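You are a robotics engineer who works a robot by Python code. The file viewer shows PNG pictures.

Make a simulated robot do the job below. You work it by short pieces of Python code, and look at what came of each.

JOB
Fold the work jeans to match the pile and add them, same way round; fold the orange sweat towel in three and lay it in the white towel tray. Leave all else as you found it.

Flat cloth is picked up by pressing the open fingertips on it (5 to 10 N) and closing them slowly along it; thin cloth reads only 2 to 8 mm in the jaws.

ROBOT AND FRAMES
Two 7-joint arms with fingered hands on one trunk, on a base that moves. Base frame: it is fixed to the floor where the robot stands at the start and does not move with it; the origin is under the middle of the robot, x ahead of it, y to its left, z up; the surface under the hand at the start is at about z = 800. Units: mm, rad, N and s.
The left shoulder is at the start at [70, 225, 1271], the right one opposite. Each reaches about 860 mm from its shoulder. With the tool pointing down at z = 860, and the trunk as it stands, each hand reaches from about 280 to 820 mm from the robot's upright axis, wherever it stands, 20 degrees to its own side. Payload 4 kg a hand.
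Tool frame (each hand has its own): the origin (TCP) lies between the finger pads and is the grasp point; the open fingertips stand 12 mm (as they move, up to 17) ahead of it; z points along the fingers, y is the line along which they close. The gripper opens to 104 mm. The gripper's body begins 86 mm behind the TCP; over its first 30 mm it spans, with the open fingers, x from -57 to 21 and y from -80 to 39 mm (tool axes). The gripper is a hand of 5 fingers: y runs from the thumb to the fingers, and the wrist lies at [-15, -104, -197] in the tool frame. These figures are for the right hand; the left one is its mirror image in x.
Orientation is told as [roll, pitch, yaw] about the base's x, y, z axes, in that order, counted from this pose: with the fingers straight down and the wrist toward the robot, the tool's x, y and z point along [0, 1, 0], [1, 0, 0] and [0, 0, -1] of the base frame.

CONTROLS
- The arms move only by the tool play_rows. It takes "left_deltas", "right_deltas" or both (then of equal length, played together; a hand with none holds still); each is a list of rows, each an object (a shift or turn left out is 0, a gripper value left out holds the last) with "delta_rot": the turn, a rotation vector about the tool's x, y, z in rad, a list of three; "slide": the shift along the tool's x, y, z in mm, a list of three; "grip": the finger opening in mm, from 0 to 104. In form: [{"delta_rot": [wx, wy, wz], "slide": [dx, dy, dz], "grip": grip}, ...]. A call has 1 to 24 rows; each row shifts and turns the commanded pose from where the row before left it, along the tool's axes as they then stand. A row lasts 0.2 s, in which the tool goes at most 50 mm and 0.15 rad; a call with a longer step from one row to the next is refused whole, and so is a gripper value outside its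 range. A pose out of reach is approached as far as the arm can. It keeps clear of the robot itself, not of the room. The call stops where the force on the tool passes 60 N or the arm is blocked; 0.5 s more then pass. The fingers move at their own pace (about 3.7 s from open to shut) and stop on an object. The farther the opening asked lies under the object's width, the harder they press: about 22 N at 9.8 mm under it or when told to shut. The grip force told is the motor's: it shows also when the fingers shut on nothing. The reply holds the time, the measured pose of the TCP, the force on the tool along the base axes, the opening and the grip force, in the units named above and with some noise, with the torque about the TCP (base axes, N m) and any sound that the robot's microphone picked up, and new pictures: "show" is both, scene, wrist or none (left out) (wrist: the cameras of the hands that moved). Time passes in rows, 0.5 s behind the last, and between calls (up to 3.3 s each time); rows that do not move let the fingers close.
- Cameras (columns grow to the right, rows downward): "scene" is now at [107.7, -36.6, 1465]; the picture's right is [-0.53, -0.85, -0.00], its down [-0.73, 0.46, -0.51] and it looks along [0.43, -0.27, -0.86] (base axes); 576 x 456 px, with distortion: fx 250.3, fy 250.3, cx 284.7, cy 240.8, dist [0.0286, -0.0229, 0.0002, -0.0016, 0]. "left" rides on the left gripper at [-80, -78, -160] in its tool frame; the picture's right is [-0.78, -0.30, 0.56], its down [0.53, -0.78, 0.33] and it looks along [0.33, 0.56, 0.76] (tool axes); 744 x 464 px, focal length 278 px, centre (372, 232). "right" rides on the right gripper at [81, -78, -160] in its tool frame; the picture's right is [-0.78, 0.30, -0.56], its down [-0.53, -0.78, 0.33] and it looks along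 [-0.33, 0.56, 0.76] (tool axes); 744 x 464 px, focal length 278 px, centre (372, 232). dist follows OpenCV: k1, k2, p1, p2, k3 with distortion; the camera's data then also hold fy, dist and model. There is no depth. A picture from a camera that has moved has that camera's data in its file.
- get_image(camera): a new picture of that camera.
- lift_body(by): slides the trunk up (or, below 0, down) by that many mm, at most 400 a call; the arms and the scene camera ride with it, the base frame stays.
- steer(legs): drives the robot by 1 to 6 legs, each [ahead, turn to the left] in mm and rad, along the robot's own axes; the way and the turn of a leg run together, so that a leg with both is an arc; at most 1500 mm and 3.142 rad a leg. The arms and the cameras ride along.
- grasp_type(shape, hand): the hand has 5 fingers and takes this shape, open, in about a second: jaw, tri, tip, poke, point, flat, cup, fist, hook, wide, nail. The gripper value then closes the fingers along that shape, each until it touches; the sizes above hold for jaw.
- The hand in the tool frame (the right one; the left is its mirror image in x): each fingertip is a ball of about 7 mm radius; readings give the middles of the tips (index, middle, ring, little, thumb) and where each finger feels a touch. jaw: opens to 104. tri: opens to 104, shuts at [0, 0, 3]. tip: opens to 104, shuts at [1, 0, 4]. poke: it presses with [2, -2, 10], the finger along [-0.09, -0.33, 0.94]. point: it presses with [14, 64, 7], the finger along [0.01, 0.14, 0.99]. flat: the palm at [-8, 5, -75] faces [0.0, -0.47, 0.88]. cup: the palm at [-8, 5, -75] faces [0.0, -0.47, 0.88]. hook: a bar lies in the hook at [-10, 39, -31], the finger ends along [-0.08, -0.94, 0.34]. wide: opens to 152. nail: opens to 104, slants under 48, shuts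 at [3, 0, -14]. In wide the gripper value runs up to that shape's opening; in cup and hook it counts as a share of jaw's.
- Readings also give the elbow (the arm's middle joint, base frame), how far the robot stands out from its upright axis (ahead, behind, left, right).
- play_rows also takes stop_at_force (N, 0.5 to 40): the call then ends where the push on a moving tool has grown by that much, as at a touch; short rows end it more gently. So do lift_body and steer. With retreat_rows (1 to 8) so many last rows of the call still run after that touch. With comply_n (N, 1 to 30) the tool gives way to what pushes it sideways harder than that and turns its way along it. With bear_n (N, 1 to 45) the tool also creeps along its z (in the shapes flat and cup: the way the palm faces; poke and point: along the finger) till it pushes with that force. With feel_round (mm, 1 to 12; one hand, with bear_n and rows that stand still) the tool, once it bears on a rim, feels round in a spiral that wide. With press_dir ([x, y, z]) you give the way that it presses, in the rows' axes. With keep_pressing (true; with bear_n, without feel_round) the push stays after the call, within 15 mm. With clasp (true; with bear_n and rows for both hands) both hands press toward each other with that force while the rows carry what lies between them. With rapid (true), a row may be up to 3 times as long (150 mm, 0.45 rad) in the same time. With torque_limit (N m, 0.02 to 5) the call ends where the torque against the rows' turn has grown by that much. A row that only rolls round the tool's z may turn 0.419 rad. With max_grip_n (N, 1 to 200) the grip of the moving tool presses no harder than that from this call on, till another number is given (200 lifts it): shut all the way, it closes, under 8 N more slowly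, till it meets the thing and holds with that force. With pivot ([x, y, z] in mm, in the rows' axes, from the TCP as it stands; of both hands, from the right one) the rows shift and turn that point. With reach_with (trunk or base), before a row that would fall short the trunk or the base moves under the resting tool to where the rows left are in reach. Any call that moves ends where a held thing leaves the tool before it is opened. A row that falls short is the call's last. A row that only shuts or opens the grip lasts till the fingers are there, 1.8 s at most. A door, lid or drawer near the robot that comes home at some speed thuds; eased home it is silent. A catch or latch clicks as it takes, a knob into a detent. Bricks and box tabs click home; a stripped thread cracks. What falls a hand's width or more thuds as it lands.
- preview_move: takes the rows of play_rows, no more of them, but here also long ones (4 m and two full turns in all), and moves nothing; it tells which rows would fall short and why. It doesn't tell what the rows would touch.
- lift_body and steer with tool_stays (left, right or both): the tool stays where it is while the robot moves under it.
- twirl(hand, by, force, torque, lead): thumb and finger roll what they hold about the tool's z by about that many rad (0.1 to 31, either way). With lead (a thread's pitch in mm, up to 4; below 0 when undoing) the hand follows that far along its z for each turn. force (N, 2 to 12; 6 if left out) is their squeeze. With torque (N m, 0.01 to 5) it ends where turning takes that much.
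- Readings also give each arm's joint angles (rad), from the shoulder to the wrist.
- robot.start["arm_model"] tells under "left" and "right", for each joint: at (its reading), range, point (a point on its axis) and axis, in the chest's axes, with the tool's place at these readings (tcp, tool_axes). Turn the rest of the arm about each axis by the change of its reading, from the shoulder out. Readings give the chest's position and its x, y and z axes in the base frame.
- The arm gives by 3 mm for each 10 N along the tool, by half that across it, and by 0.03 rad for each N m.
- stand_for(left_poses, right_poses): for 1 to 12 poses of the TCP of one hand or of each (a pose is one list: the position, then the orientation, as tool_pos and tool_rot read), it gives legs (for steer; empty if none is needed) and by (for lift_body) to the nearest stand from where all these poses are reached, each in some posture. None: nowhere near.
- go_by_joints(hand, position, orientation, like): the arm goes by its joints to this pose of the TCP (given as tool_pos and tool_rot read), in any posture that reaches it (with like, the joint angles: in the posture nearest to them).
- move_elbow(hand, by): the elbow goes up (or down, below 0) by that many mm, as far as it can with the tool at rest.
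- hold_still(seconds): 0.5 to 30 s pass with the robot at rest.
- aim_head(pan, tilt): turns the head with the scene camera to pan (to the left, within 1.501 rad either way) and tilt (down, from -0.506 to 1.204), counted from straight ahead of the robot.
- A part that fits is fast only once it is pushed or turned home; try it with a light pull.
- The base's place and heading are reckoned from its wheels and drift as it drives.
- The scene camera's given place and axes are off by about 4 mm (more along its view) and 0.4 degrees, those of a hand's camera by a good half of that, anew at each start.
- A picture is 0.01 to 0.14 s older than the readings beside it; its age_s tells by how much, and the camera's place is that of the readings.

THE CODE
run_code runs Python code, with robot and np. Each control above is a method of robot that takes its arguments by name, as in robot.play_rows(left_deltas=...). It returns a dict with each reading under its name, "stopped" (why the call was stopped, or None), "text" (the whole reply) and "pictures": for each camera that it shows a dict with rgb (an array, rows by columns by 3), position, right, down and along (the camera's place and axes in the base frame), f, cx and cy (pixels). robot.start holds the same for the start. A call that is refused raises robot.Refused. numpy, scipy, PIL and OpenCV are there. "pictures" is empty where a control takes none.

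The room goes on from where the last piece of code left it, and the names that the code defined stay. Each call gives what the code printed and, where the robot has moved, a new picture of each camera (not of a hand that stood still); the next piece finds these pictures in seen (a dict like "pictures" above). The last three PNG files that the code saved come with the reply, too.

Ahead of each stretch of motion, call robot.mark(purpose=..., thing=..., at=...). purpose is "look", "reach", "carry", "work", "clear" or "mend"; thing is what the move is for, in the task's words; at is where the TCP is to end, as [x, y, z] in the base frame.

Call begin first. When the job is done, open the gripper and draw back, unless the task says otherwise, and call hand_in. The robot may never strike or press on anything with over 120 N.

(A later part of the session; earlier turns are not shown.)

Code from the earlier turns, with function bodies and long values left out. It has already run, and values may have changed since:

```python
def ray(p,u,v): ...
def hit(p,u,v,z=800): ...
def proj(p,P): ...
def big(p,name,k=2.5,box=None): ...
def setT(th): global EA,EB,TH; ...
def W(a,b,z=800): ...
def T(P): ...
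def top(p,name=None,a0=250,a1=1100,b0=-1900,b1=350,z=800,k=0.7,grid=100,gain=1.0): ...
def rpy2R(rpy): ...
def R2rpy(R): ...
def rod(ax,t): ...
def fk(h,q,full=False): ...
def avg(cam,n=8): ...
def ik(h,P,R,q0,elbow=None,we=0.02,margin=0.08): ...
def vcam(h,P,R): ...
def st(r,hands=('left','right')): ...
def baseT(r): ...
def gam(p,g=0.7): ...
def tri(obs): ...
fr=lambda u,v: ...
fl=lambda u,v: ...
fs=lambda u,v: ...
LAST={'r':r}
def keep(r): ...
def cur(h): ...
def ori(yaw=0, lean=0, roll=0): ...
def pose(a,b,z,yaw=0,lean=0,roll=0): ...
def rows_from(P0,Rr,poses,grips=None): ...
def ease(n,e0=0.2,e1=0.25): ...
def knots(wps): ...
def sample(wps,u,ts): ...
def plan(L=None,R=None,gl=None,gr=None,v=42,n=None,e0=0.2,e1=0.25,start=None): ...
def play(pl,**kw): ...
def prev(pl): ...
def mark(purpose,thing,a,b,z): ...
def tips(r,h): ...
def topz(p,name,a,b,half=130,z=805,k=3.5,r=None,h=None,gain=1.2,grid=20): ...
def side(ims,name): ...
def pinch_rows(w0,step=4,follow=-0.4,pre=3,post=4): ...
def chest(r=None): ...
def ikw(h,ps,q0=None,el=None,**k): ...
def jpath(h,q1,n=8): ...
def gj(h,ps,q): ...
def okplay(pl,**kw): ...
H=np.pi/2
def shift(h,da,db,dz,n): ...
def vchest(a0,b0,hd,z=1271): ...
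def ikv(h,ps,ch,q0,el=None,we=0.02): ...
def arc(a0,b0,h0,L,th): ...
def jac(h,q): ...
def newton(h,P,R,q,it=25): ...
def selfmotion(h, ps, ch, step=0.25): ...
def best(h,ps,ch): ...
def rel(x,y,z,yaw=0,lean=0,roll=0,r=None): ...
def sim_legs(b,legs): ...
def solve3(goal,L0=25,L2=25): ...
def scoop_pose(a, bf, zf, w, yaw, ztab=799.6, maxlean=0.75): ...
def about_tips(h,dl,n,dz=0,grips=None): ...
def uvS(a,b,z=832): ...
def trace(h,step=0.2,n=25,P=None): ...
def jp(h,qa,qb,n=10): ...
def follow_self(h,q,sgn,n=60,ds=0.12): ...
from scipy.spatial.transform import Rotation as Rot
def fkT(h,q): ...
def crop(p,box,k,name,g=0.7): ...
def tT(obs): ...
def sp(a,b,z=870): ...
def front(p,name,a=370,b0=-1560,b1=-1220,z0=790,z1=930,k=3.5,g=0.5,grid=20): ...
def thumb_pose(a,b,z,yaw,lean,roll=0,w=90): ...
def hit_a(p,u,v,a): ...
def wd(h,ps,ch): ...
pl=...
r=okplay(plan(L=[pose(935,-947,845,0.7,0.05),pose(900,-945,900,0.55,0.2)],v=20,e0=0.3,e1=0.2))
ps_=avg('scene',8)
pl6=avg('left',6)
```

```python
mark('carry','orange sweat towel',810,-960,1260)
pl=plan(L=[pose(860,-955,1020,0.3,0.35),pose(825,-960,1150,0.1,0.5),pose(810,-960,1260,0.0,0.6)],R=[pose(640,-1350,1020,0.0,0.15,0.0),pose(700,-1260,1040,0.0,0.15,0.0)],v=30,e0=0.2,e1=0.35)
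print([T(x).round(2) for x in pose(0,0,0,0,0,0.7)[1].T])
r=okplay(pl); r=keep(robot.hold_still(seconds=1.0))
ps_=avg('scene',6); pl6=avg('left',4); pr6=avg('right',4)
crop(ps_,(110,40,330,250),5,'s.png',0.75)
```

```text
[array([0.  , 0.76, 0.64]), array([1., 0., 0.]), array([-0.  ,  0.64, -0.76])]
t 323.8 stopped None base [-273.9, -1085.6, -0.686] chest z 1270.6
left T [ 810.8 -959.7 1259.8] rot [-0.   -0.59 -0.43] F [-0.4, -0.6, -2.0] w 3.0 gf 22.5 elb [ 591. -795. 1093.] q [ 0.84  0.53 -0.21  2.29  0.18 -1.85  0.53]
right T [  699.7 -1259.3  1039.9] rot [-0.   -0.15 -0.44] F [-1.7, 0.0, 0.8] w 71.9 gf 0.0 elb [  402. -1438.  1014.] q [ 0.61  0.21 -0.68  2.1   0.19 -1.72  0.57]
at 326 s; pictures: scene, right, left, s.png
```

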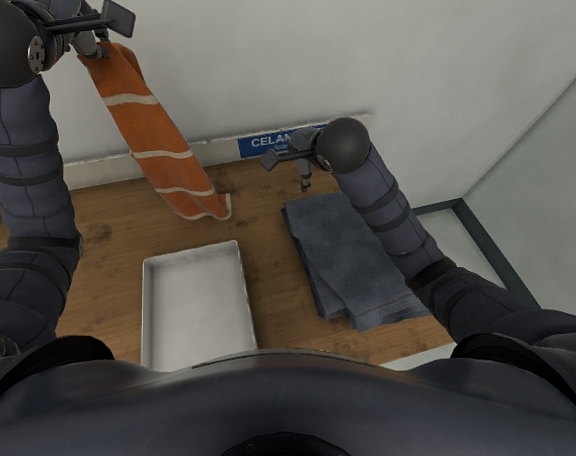

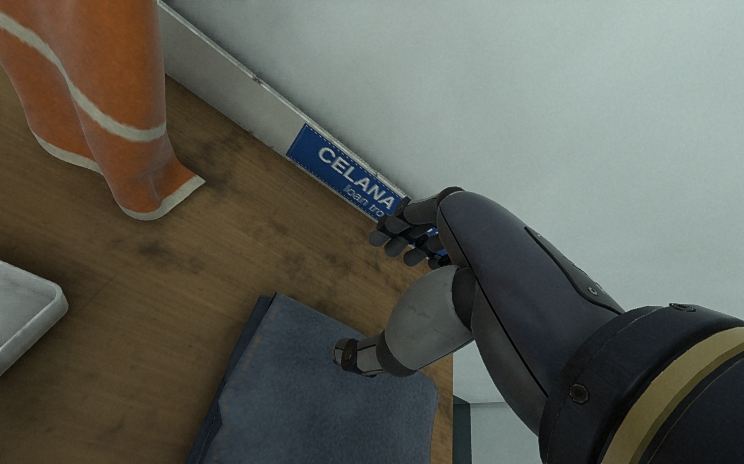

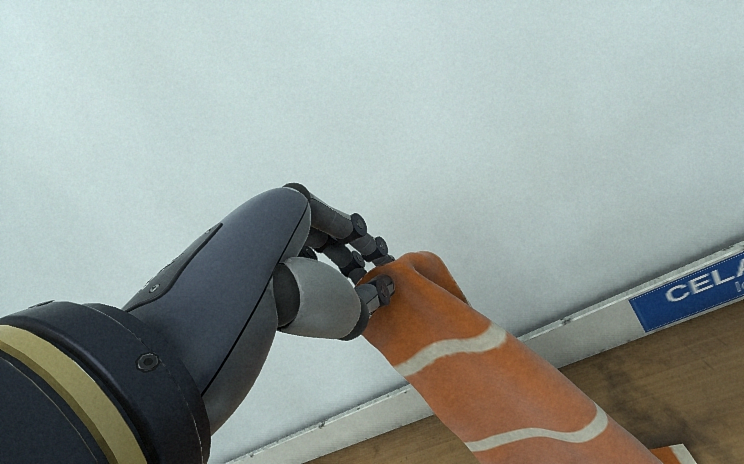

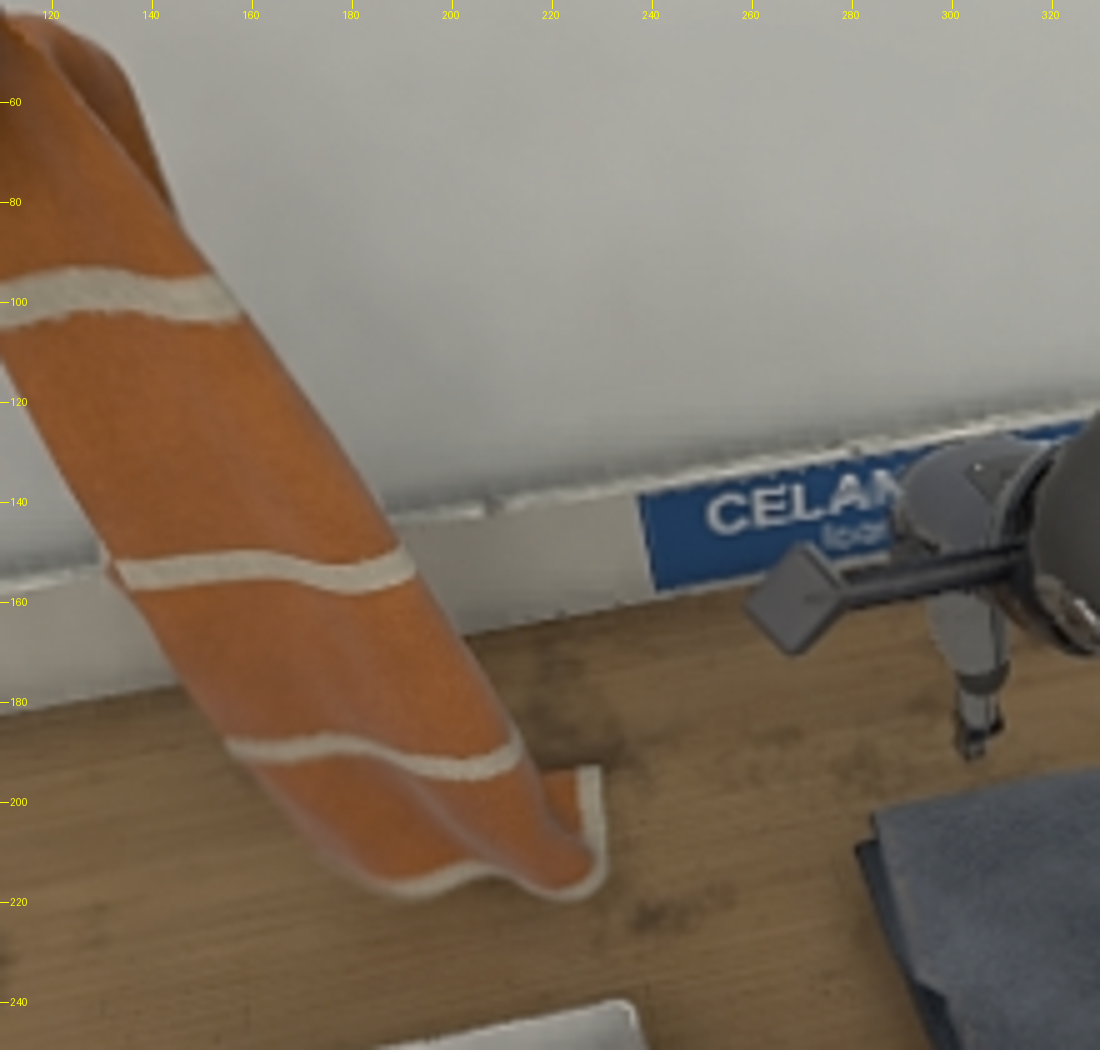

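```python
mark('carry','orange sweat towel',790,-1010,1390)
r=keep(robot.lift_body(by=130)); st(r)
pl=plan(L=[pose(805,-985,1392,-0.7,0.55),pose(790,-1010,1390,-1.5,0.45)],R=[pose(720,-1255,1170,0.0,0.1,0.7),pose(740,-1240,1165,0.1,0.0,1.35)],v=30,n=20,e0=0.2,e1=0.35)
prev(pl)
```

```text
t 328.5 stopped None base [-273.9, -1085.6, -0.686] chest z 1400.6
left T [ 810.7 -958.8 1388.8] rot [-0.   -0.59 -0.43] F [-0.6, -0.1, -2.8] w 3.0 gf 22.2 elb [ 590. -793. 1223.] q [ 0.83  0.53 -0.21  2.29  0.18 -1.85  0.53]
right T [  700.3 -1259.4  1169.3] rot [-0.   -0.15 -0.44] F [-1.8, -0.3, 1.8] w 71.9 gf 0.1 elb [  401. -1438.  1144.] q [ 0.61  0.21 -0.68  2.1   0.19 -1.72  0.57]
20 rows: every row is in reach
left fingertips at the last pose, as now bent (base frame): [[279.0, -1258.0, 1392.0], [300.0, -1262.0, 1391.0], [318.0, -1261.0, 1392.0], [334.0, -1263.0, 1404.0], [291.0, -1246.0, 1390.0]]
right fingertips at the last pose, as now bent (base frame): [[193.0, -1444.0, 1170.0], [192.0, -1448.0, 1154.0], [189.0, -1454.0, 1138.0], [185.0, -1469.0, 1127.0], [112.0, -1419.0, 1165.0]]
at 329 s; pictures: scene, right, left
```

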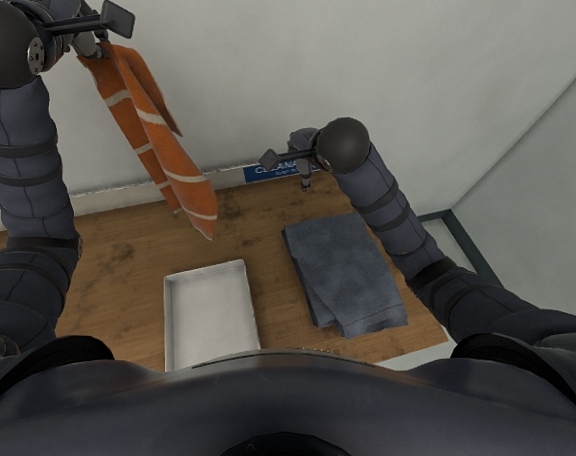

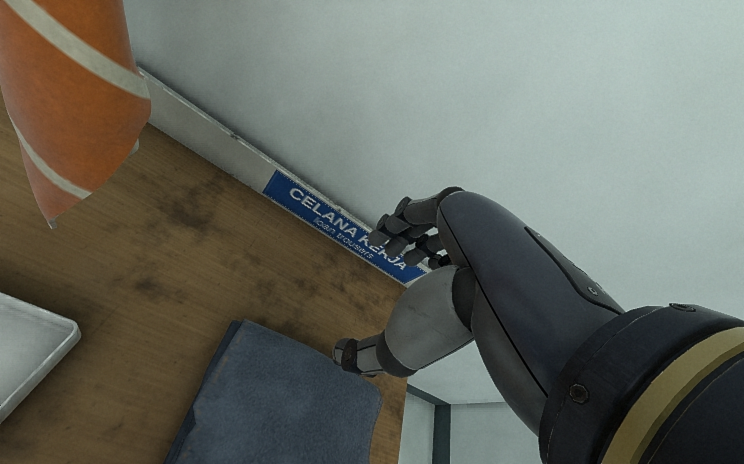

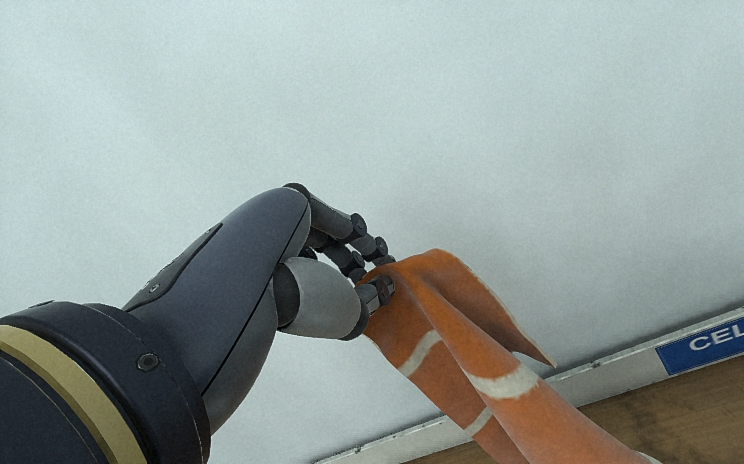

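```python
pl6=avg('left',2); ps_=avg('scene',6); pl7=avg('left',4); pr6=avg('right',2)
crop(ps_,(70,20,240,250),5,'s.png',0.75)
crop(pl7,(340,220,680,464),3.4,'l.png',0.8)
print(np.abs(pl6['rgb'].astype(float)-pl7['rgb']).max(2)[220:464,340:680].mean())
```

```text
6.0539296046287365
at 334 s; pictures: s.png, l.png
```

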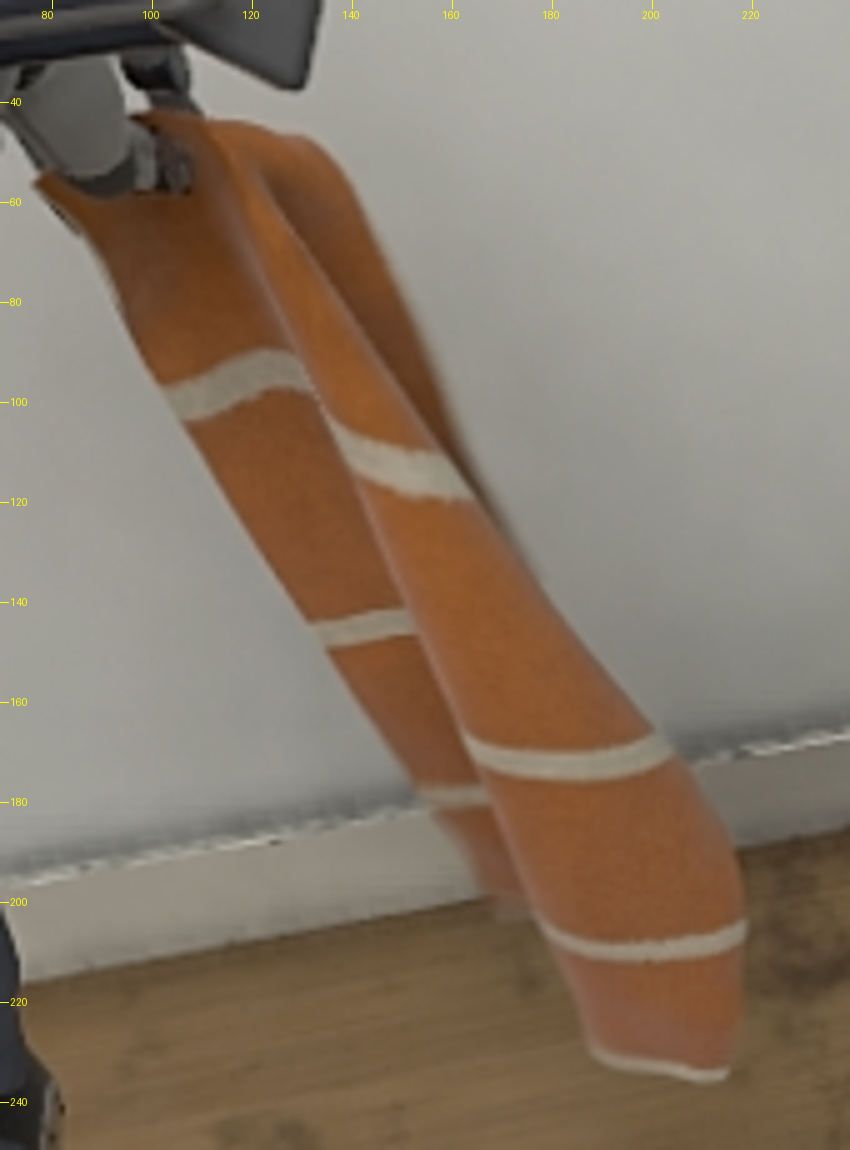

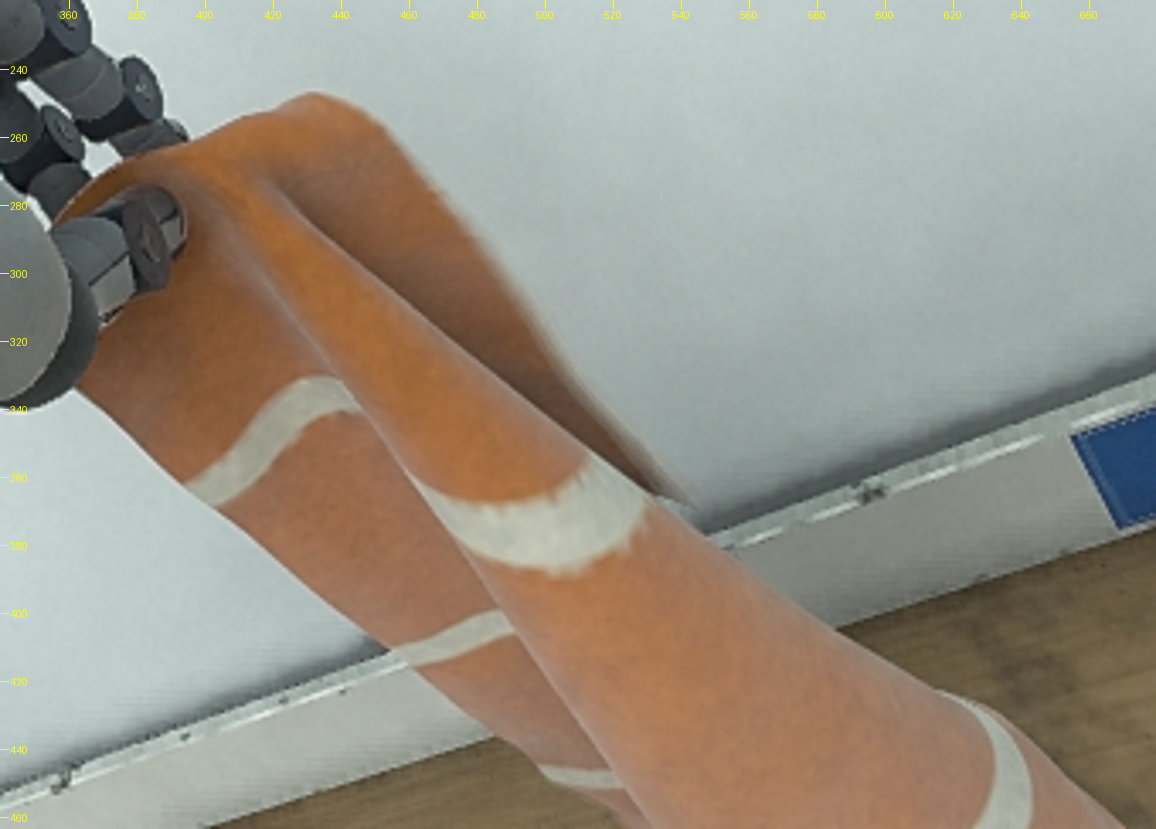

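```python
mark('reach','orange sweat towel',735,-1235,1165)
pl=plan(L=[pose(790,-975,1390,-0.5,0.57),pose(760,-990,1390,-1.0,0.55)],R=[pose(715,-1255,1170,0.0,0.1,0.7),pose(735,-1235,1165,0.0,0.0,1.35)],gr=70,n=18,e0=0.3,e1=0.45)
r=okplay(pl); r=keep(robot.hold_still(seconds=2.0))
def snap(cams=('scene','left','right')):
    o={}
    for c in cams:
        g=robot.get_image(camera=c); o[c]=g['pictures'][c]
    return o
S=snap(); 
crop(S['scene'],(110,20,330,260),4.5,'s.png',0.75)
crop(S['right'],(150,30,520,400),3,'r.png',0.8)
```

```text
t 338.1 stopped None base [-273.9, -1085.6, -0.686] chest z 1399.8
left T [ 760.6 -991.2 1391.1] rot [ 0.   -0.56 -1.43] F [1.3, -0.8, -1.7] w 1.7 gf 22.2 elb [ 574. -772. 1212.] q [ 0.76  0.56  0.2   2.08  1.29 -1.65 -0.11]
right T [  735.1 -1235.5  1165.6] rot [ 1.35 -0.   -0.43] F [1.1, -1.7, -3.3] w 71.9 gf 0.0 elb [  333. -1437.  1106.] q [ 0.36  0.24 -0.26  1.63  1.44 -1.    0.41]
at 340 s; pictures: scene, right, left, s.png, r.png
```

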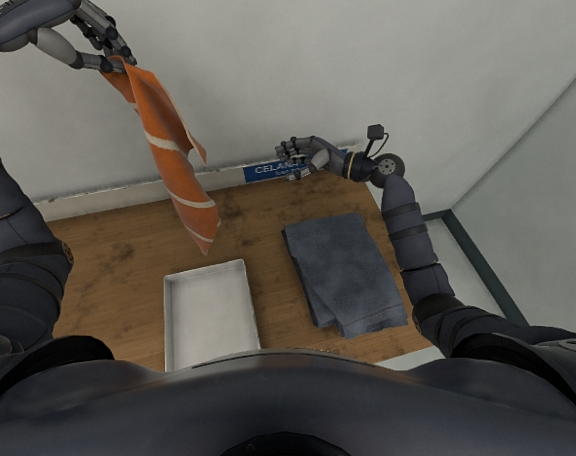

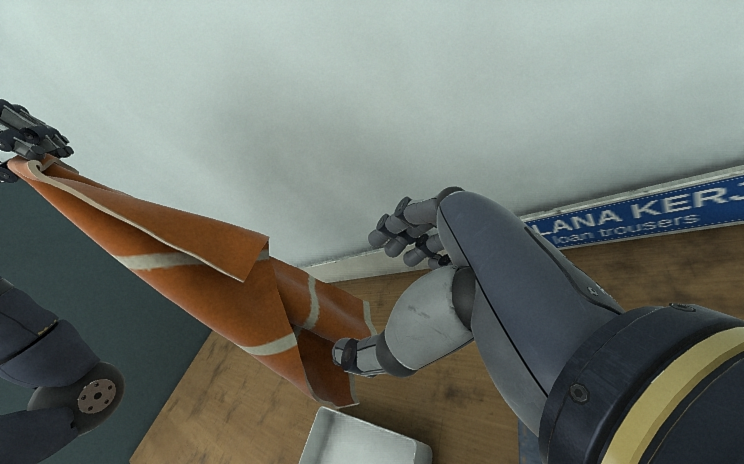

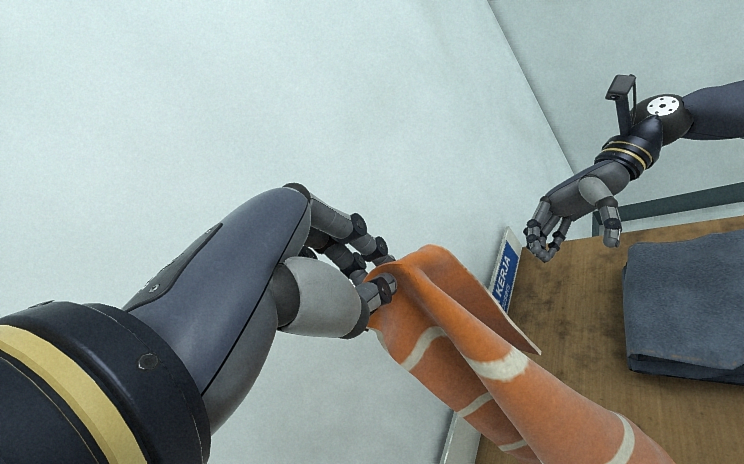

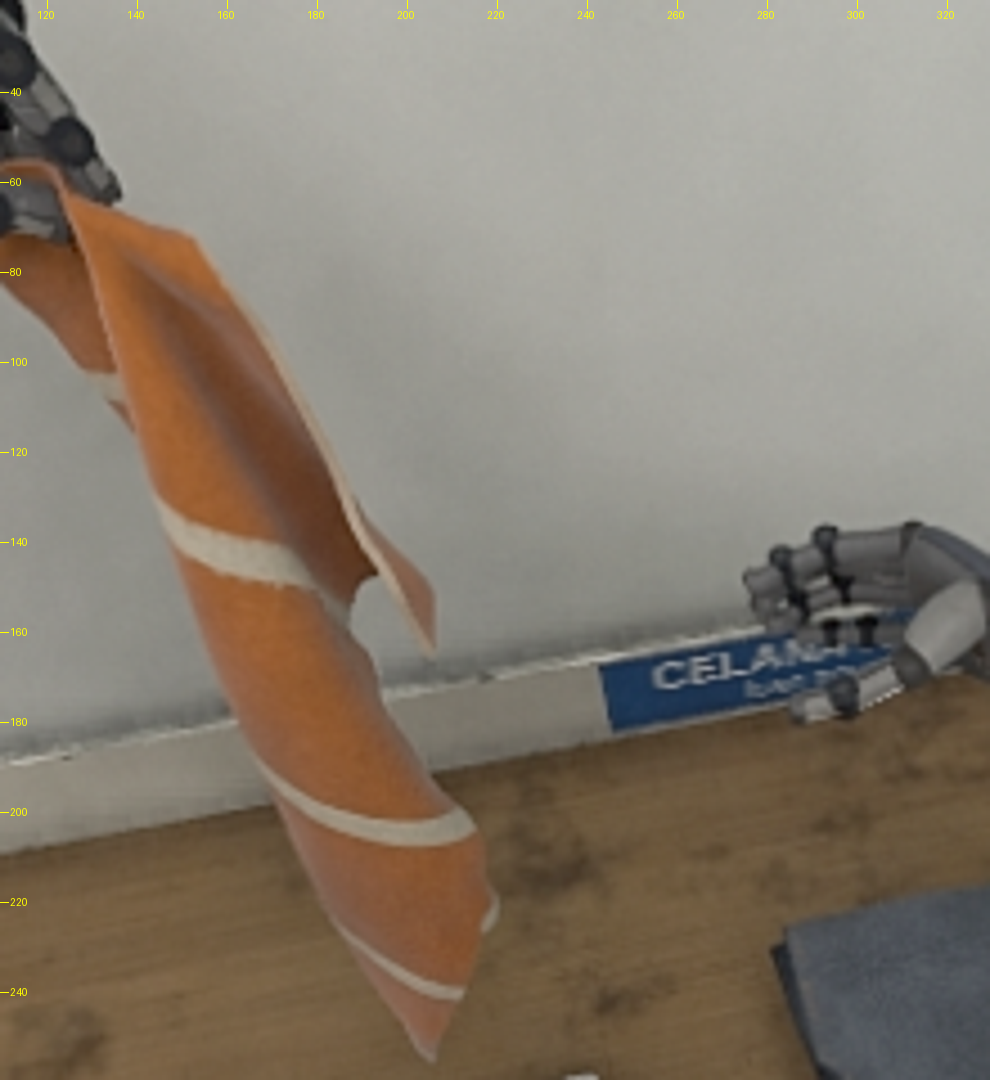

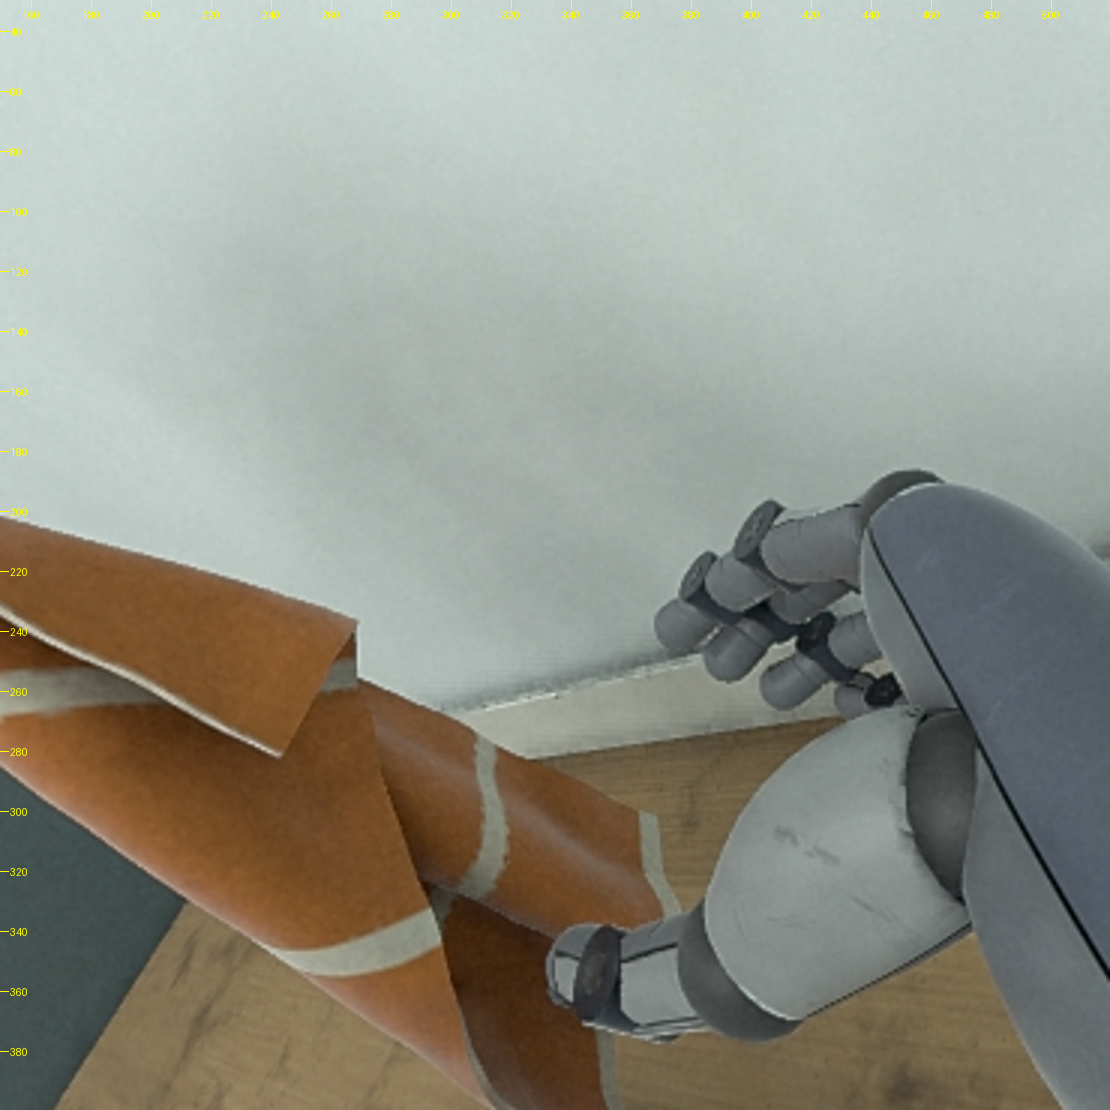

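```python
S=snap()
crop(S['right'],(0,130,330,330),3.5,'r.png',0.8)
crop(S['scene'],(130,60,230,180),8,'s.png',0.75)
crop(S['left'],(400,230,580,400),5,'l.png',0.8)
```

```text
at 340 s; pictures: r.png, s.png, l.png
```

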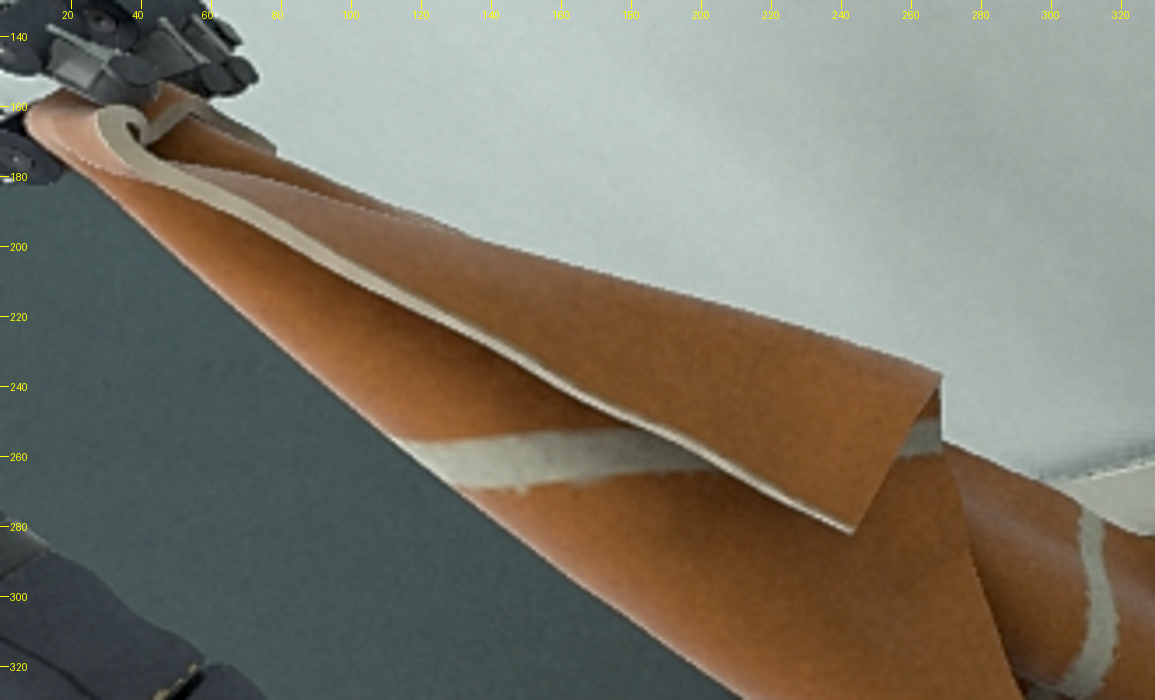

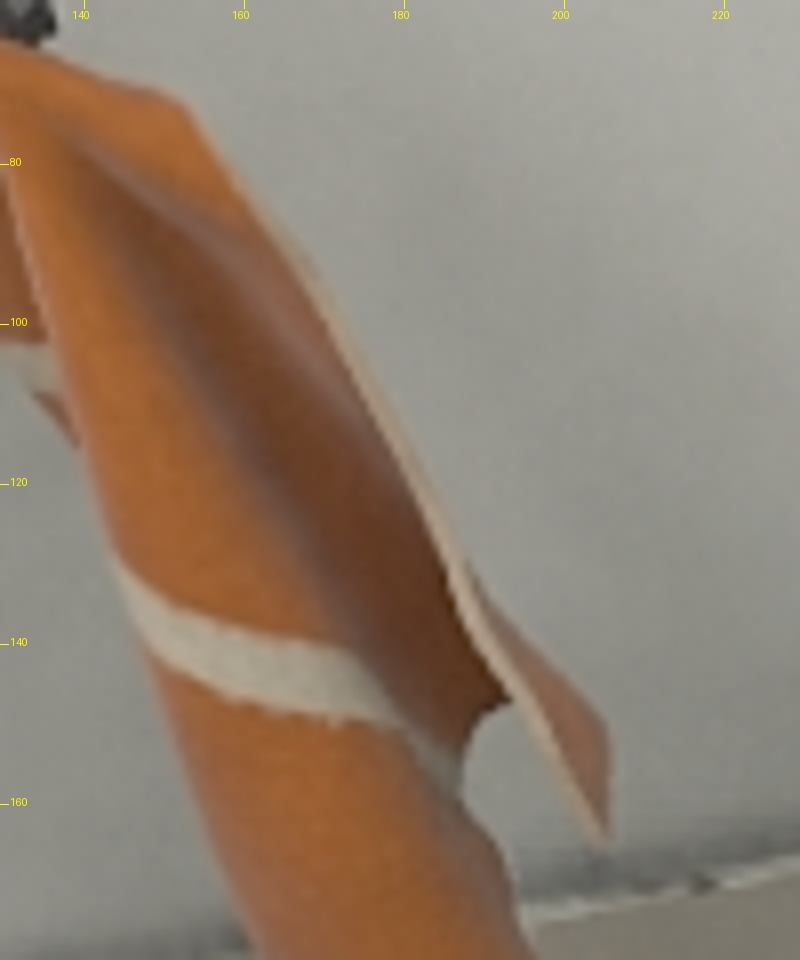

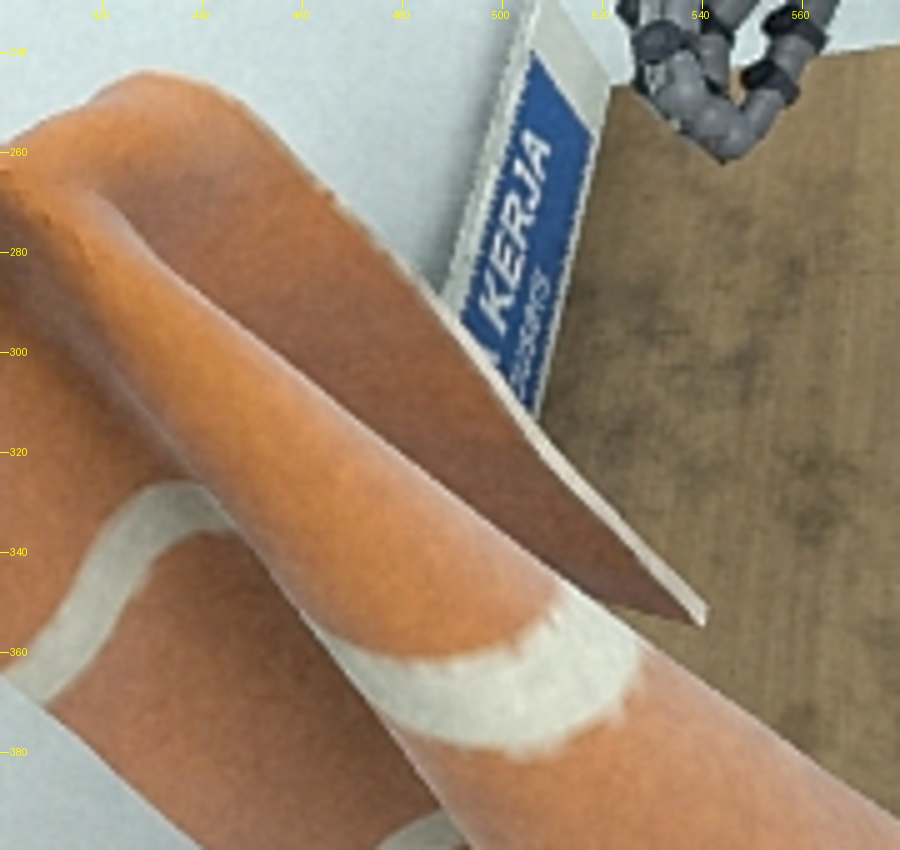

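```python
Sr,Sl,Ss=S['right'],S['left'],S['scene']
print('corner',tT([(Sr,243.5,281.5),(Sl,540.5,353),(Ss,204.5,166)]),tT([(Sr,243.5,281.5),(Sl,540.5,353)]))
print('fold',tT([(Sr,268,237),(Ss,205.5,151)]))
print('stripe at edge',tT([(Sr,268,255),(Ss,186.5,157)]))
# edge line: intersect right-camera rays with the left-camera polyline
polyL=np.array([(540.5,353),(524,335),(508,317),(492,295),(475,276),(450,252)])
def on_poly(p,uv,q,poly):
    bestv=None
    for i in range(len(poly)-1):
        for s in np.linspace(0,1,21):
            w=poly[i]*(1-s)+poly[i+1]*s
            X,e=tri([(p,*uv),(q,*w)])
            if bestv is None or sum(e)<bestv[0]: bestv=(sum(e),T(X))
    return bestv
polyS=np.array([(204.5,166),(195,147),(187,132),(180,117),(168,93),(153,73)])
for uv in [(220,271),(195,256),(165,243),(120,217)]:
    print(uv,on_poly(Sr,uv,Sl,polyL),on_poly(Sr,uv,Ss,polyS))
```

```text
corner (array([  743., -1057.,  1189.]), [2.6, 1.5, 1.9]) (array([  742., -1059.,  1187.]), [0.4, 0.5])
fold (array([  797., -1063.,  1189.]), [2.4, 1.4])
stripe at edge (array([  802., -1016.,  1168.]), [3.0, 1.9])
(220, 271) (0.2, array([  739.96, -1054.23,  1212.12])) (0.5, array([  739.78, -1055.98,  1212.77]))
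(195, 256) (0.30000000000000004, array([  740.74, -1053.14,  1240.11])) (0.0, array([  740.43, -1053.86,  1240.12]))
(165, 243) (0.0, array([  738.1 , -1048.87,  1267.56])) (0.2, array([  737.2 , -1052.18,  1267.59]))
(120, 217) (0.5, array([  738.16, -1049.46,  1307.89])) (0.2, array([  737.98, -1049.27,  1307.67]))
at 340 s; pictures: none, as the robot has not moved
```

```python
phi=0.4
g=pose(761,-1057,1225,phi-H,0,1.5)
pre=pose(761-62*np.cos(phi),-1057-62*np.sin(phi),1225,phi-H,0,1.5)
mark('reach','orange sweat towel',761,-1057,1225)
pl=plan(R=[pose(695,-1165,1200,-0.6,0,1.43),pre,pose(761-30*np.cos(phi),-1057-30*np.sin(phi),1225,phi-H,0,1.5),g],gr=50,n=20,e0=0.2,e1=0.4)
r=okplay(pl)
S=snap()
crop(S['right'],(200,130,520,420),3.5,'r.png',0.8)
crop(S['left'],(400,230,680,440),4,'l.png',0.8)
```

```text
t 346.1 stopped None base [-273.9, -1085.6, -0.686] chest z 1400.2
right T [  761.4 -1056.3  1224.9] rot [ 1.49  0.01 -1.6 ] F [-0.7, -0.2, -1.1] w 49.8 gf 0.1 elb [  467. -1336.  1178.] q [ 0.81 -0.11 -1.47  1.64  2.44  1.64 -0.24]
at 347 s; pictures: scene, right, r.png, l.png
```

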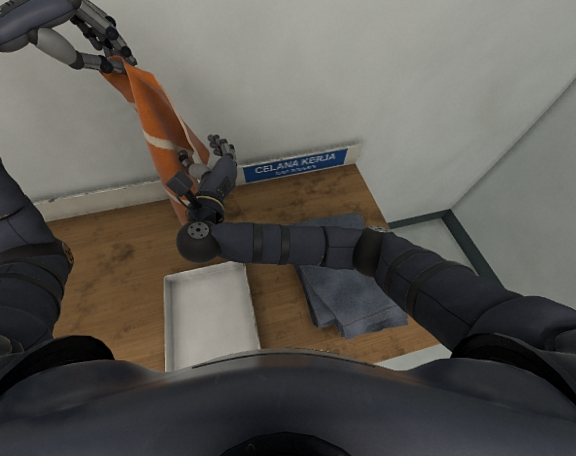

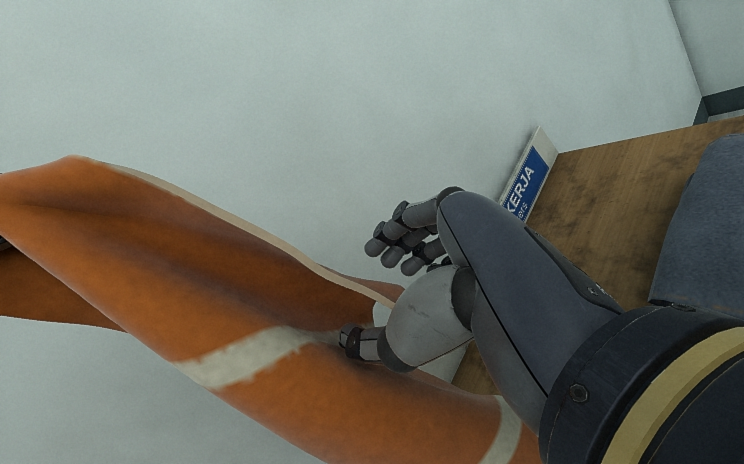

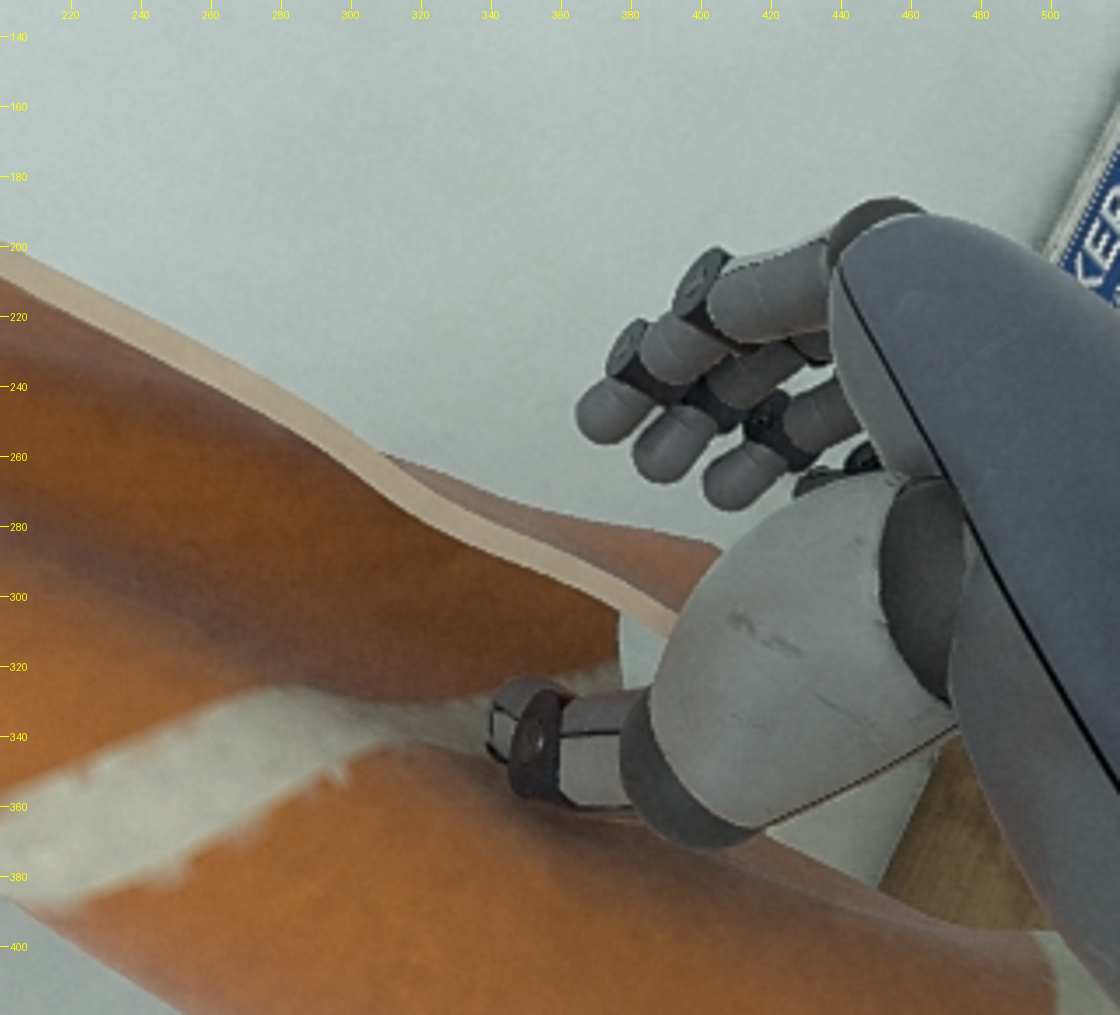

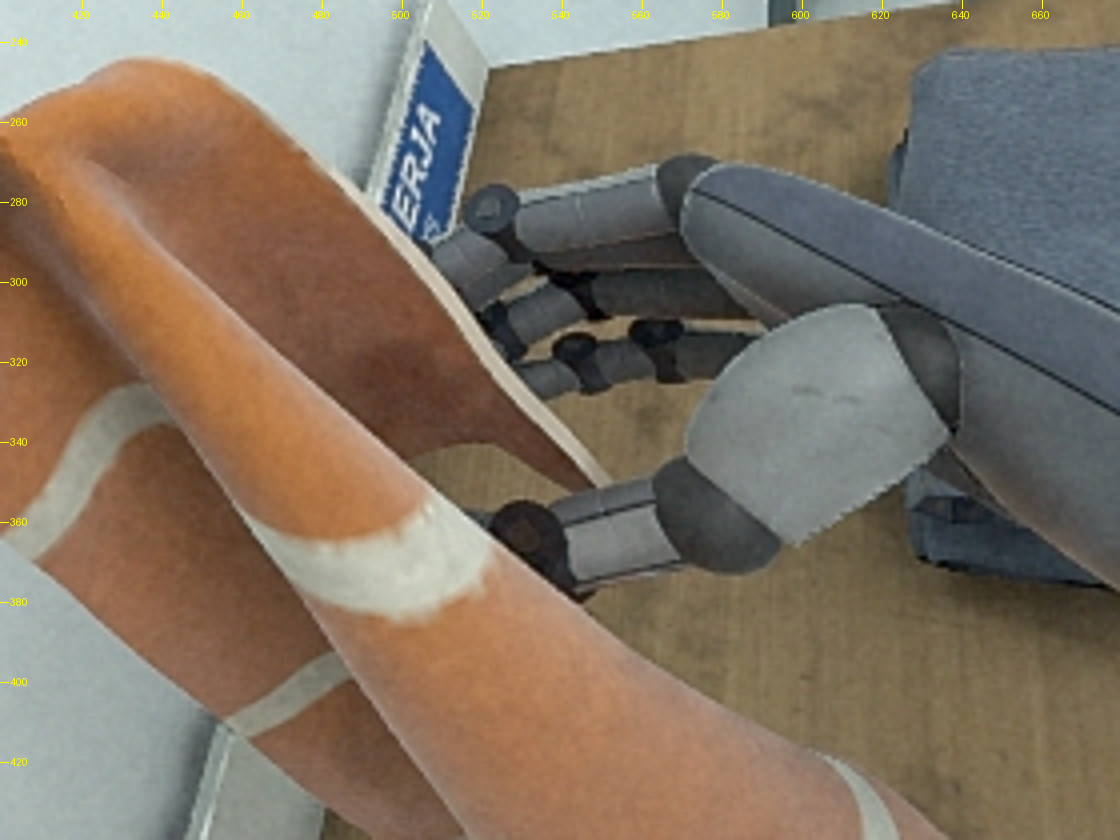

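```python
r=play({'right_deltas':[{'grip':25.0},{'grip':0.0},{'grip':0.0}]}); r=LAST['r']; print(r['right_fingertips'])
S=snap()
crop(S['right'],(200,130,520,420),3.5,'r.png',0.8)
print(np.linalg.norm(cur('left')[0]-cur('right')[0]))
for x,z,ln in [(540,1400,0.6),(560,1390,0.8),(500,1380,0.4)]:
    for h,y in (('left',105),('right',-105)):
        tg=rel(x,y,z,-0.25 if h=='left' else 0.25,ln); o=best(h,tg,chest()); print(h,x,z,ln,round(wd(h,tg,chest())),o[0] and round(o[0],2),o[1] if o[1] is None else o[1].round(2))
```

```text
t 352.3 stopped None base [-273.9, -1085.6, -0.686] chest z 1400.1
right T [  761.2 -1056.7  1224.9] rot [ 1.49  0.01 -1.6 ] F [-0.7, -0.1, -1.0] w 0.0 gf 22.1 elb [  467. -1336.  1178.] q [ 0.81 -0.11 -1.47  1.64  2.44  1.64 -0.24]
[[7.7, 5.8, 5.2], [-8.9, 5.0, 5.2], [-28.3, -0.1, -0.4], [-41.9, 2.2, -11.6], [1.1, -7.8, 4.4]]
178.50148458766384
left 540 1400 0.6 307 0.24 [ 1.    0.38 -0.48  2.27  0.42 -1.72  0.6 ]
right 540 1400 0.6 303 0.23 [ 0.99  0.41 -0.46  2.29  0.44 -1.72  0.6 ]
left 560 1390 0.8 296 0.2 [ 0.8   0.37 -0.45  2.31  0.21 -1.45  0.53]
right 560 1390 0.8 292 0.19 [ 0.79  0.4  -0.42  2.32  0.23 -1.44  0.52]
left 500 1380 0.4 300 0.22 [ 1.34  0.66 -0.83  2.3   0.81 -1.71  0.99]
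right 500 1380 0.4 296 0.2 [ 1.21  0.61 -0.67  2.31  0.76 -1.8   0.89]
at 353 s; pictures: scene, right, r.png
```

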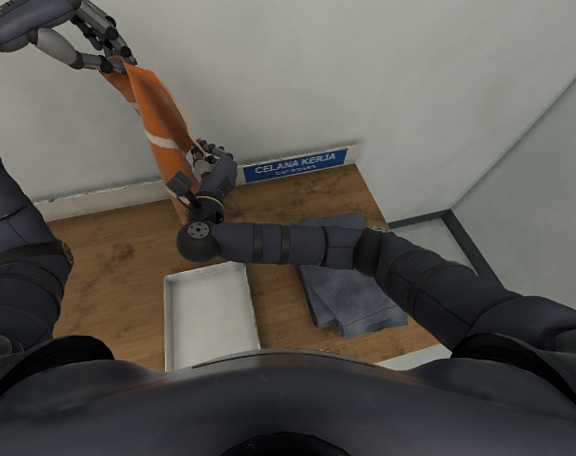

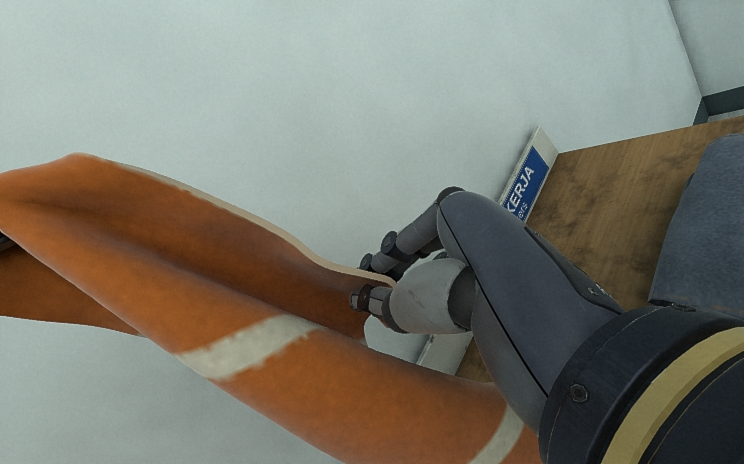

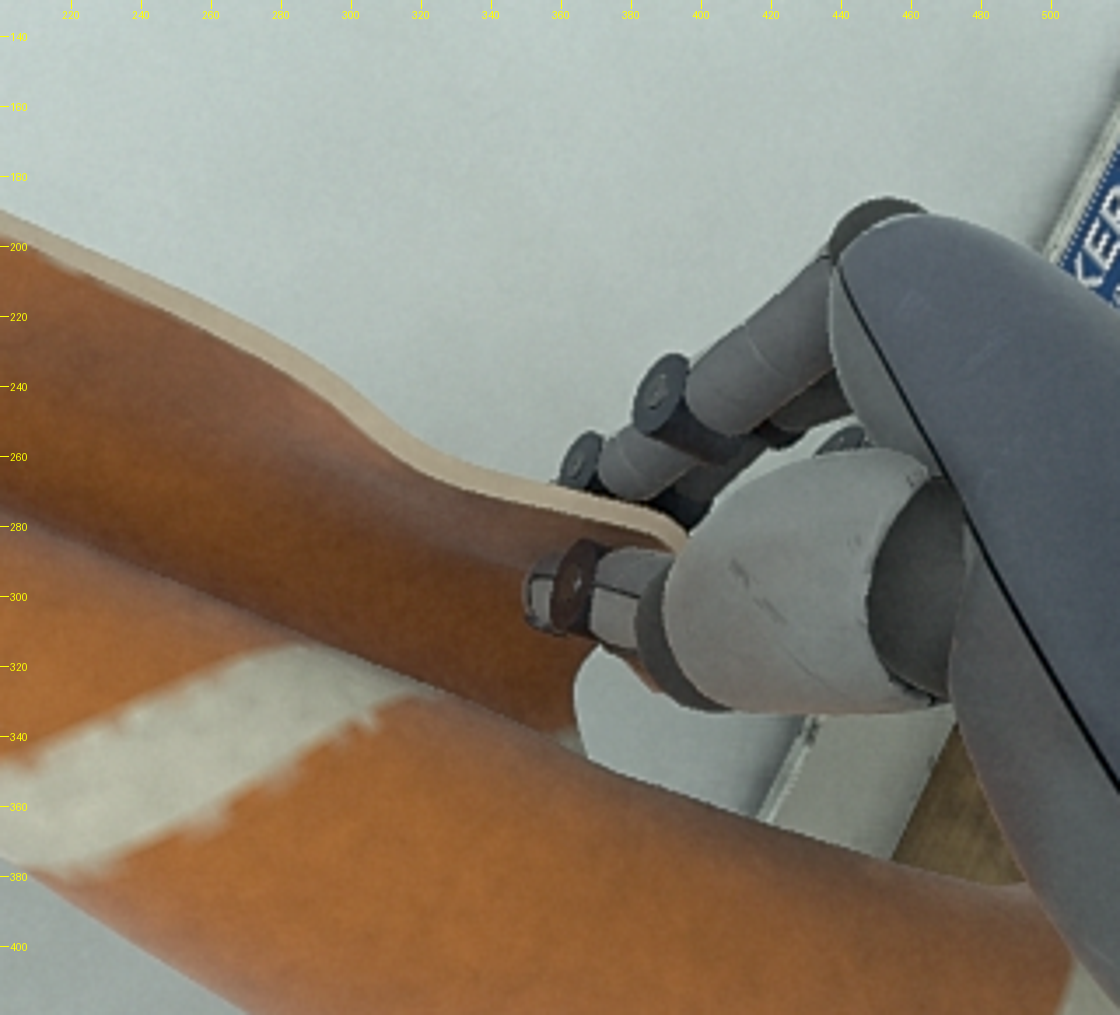

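```python
from scipy.spatial.transform import Slerp
from scipy.interpolate import PchipInterpolator
def plan2(L,R,n,e=0.25,gl=None,gr=None):
    # both hands through the same number of waypoints, in step
    out={}; tr={}
    u=np.linspace(0,1,401); w=np.minimum(1,np.minimum(u/e,(1-u)/e)*0.9+0.1); S_=np.cumsum(w); S_=(S_-S_[0])/(S_[-1]-S_[0])
    ss=np.interp(np.arange(1,n+1)/n,u,S_)
    A={h:[cur(h)]+list(Wp) for h,Wp in (('left',L),('right',R))}
    seg=np.zeros(len(L))
    for h in A:
        seg=np.maximum(seg,[max(np.linalg.norm(A[h][i+1][0]-A[h][i][0]),300*np.linalg.norm(Rot.from_matrix(A[h][i][1].T@A[h][i+1][1]).as_rotvec())) for i in range(len(L))])
    t=np.r_[0,np.cumsum(seg)]/seg.sum()
    for h,g in (('left',gl),('right',gr)):
        Pp=PchipInterpolator(t,np.array([a[0] for a in A[h]])) if len(t)>2 else (lambda s,h=h: np.outer(1-s,A[h][0][0])+np.outer(s,A[h][1][0]))
        Ps=Pp(ss); Rs=Slerp(t,Rot.from_matrix([a[1] for a in A[h]]))(np.clip(ss,0,1)).as_matrix()
        P0,R0=A[h][0]; rows=[]
        for i,(P_,R_) in enumerate(zip(Ps,Rs)):
            rw={'slide':(R0.T@(P_-P0)).tolist(),'delta_rot':Rot.from_matrix(R0.T@R_).as_rotvec().tolist()}
            if g is not None: rw['grip']=float(g[i] if hasattr(g,'__len__') else g)
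            rows.append(rw); P0,R0=P_,R_
        out[h+'_deltas']=rows; tr[h]=Ps
    d=np.linalg.norm(tr['left']-tr['right'],axis=1)
    print('gap',d.min().round(),d.max().round(),'step',max(np.linalg.norm(r_['slide']) for h in out for r_ in out[h]).round(1),max(np.linalg.norm(r_['delta_rot']) for h in out for r_ in out[h]).round(3))
    return out
L=[pose(765,-1005,1395,-0.85,.55),pose(775,-1025,1398,-0.65,.58),pose(780,-1041,1400,-0.5,.6)]
R=[pose(755,-1138,1268,-0.55,0.1,1.2),pose(740,-1203,1337,-0.15,.35,0.65),pose(730,-1232,1400,0,.6,0)]
pl=plan2(L,R,22); prev(pl)
```

```text
gap 179.0 197.0 step 18.4 0.116
22 rows: right hand would fall short: row 7, 8, 9, 10, 11, 12, 13, 14 (row 7: joint 5 at its end (1 is at the shoulder); short by 4.0 mm and 0.035 rad; another posture of the arm reaches the last pose; with reach_with the robot looks for a place from which the rows are in reach)
left fingertips at the last pose, as now bent (base frame): [[271.0, -1289.0, 1403.0], [284.0, -1272.0, 1400.0], [294.0, -1258.0, 1401.0], [303.0, -1244.0, 1412.0], [266.0, -1275.0, 1399.0]]
right fingertips at the last pose, as now bent (base frame): [[154.0, -1421.0, 1399.0], [147.0, -1435.0, 1399.0], [133.0, -1449.0, 1400.0], [122.0, -1460.0, 1411.0], [141.0, -1421.0, 1392.0]]
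at 353 s; pictures: scene
```

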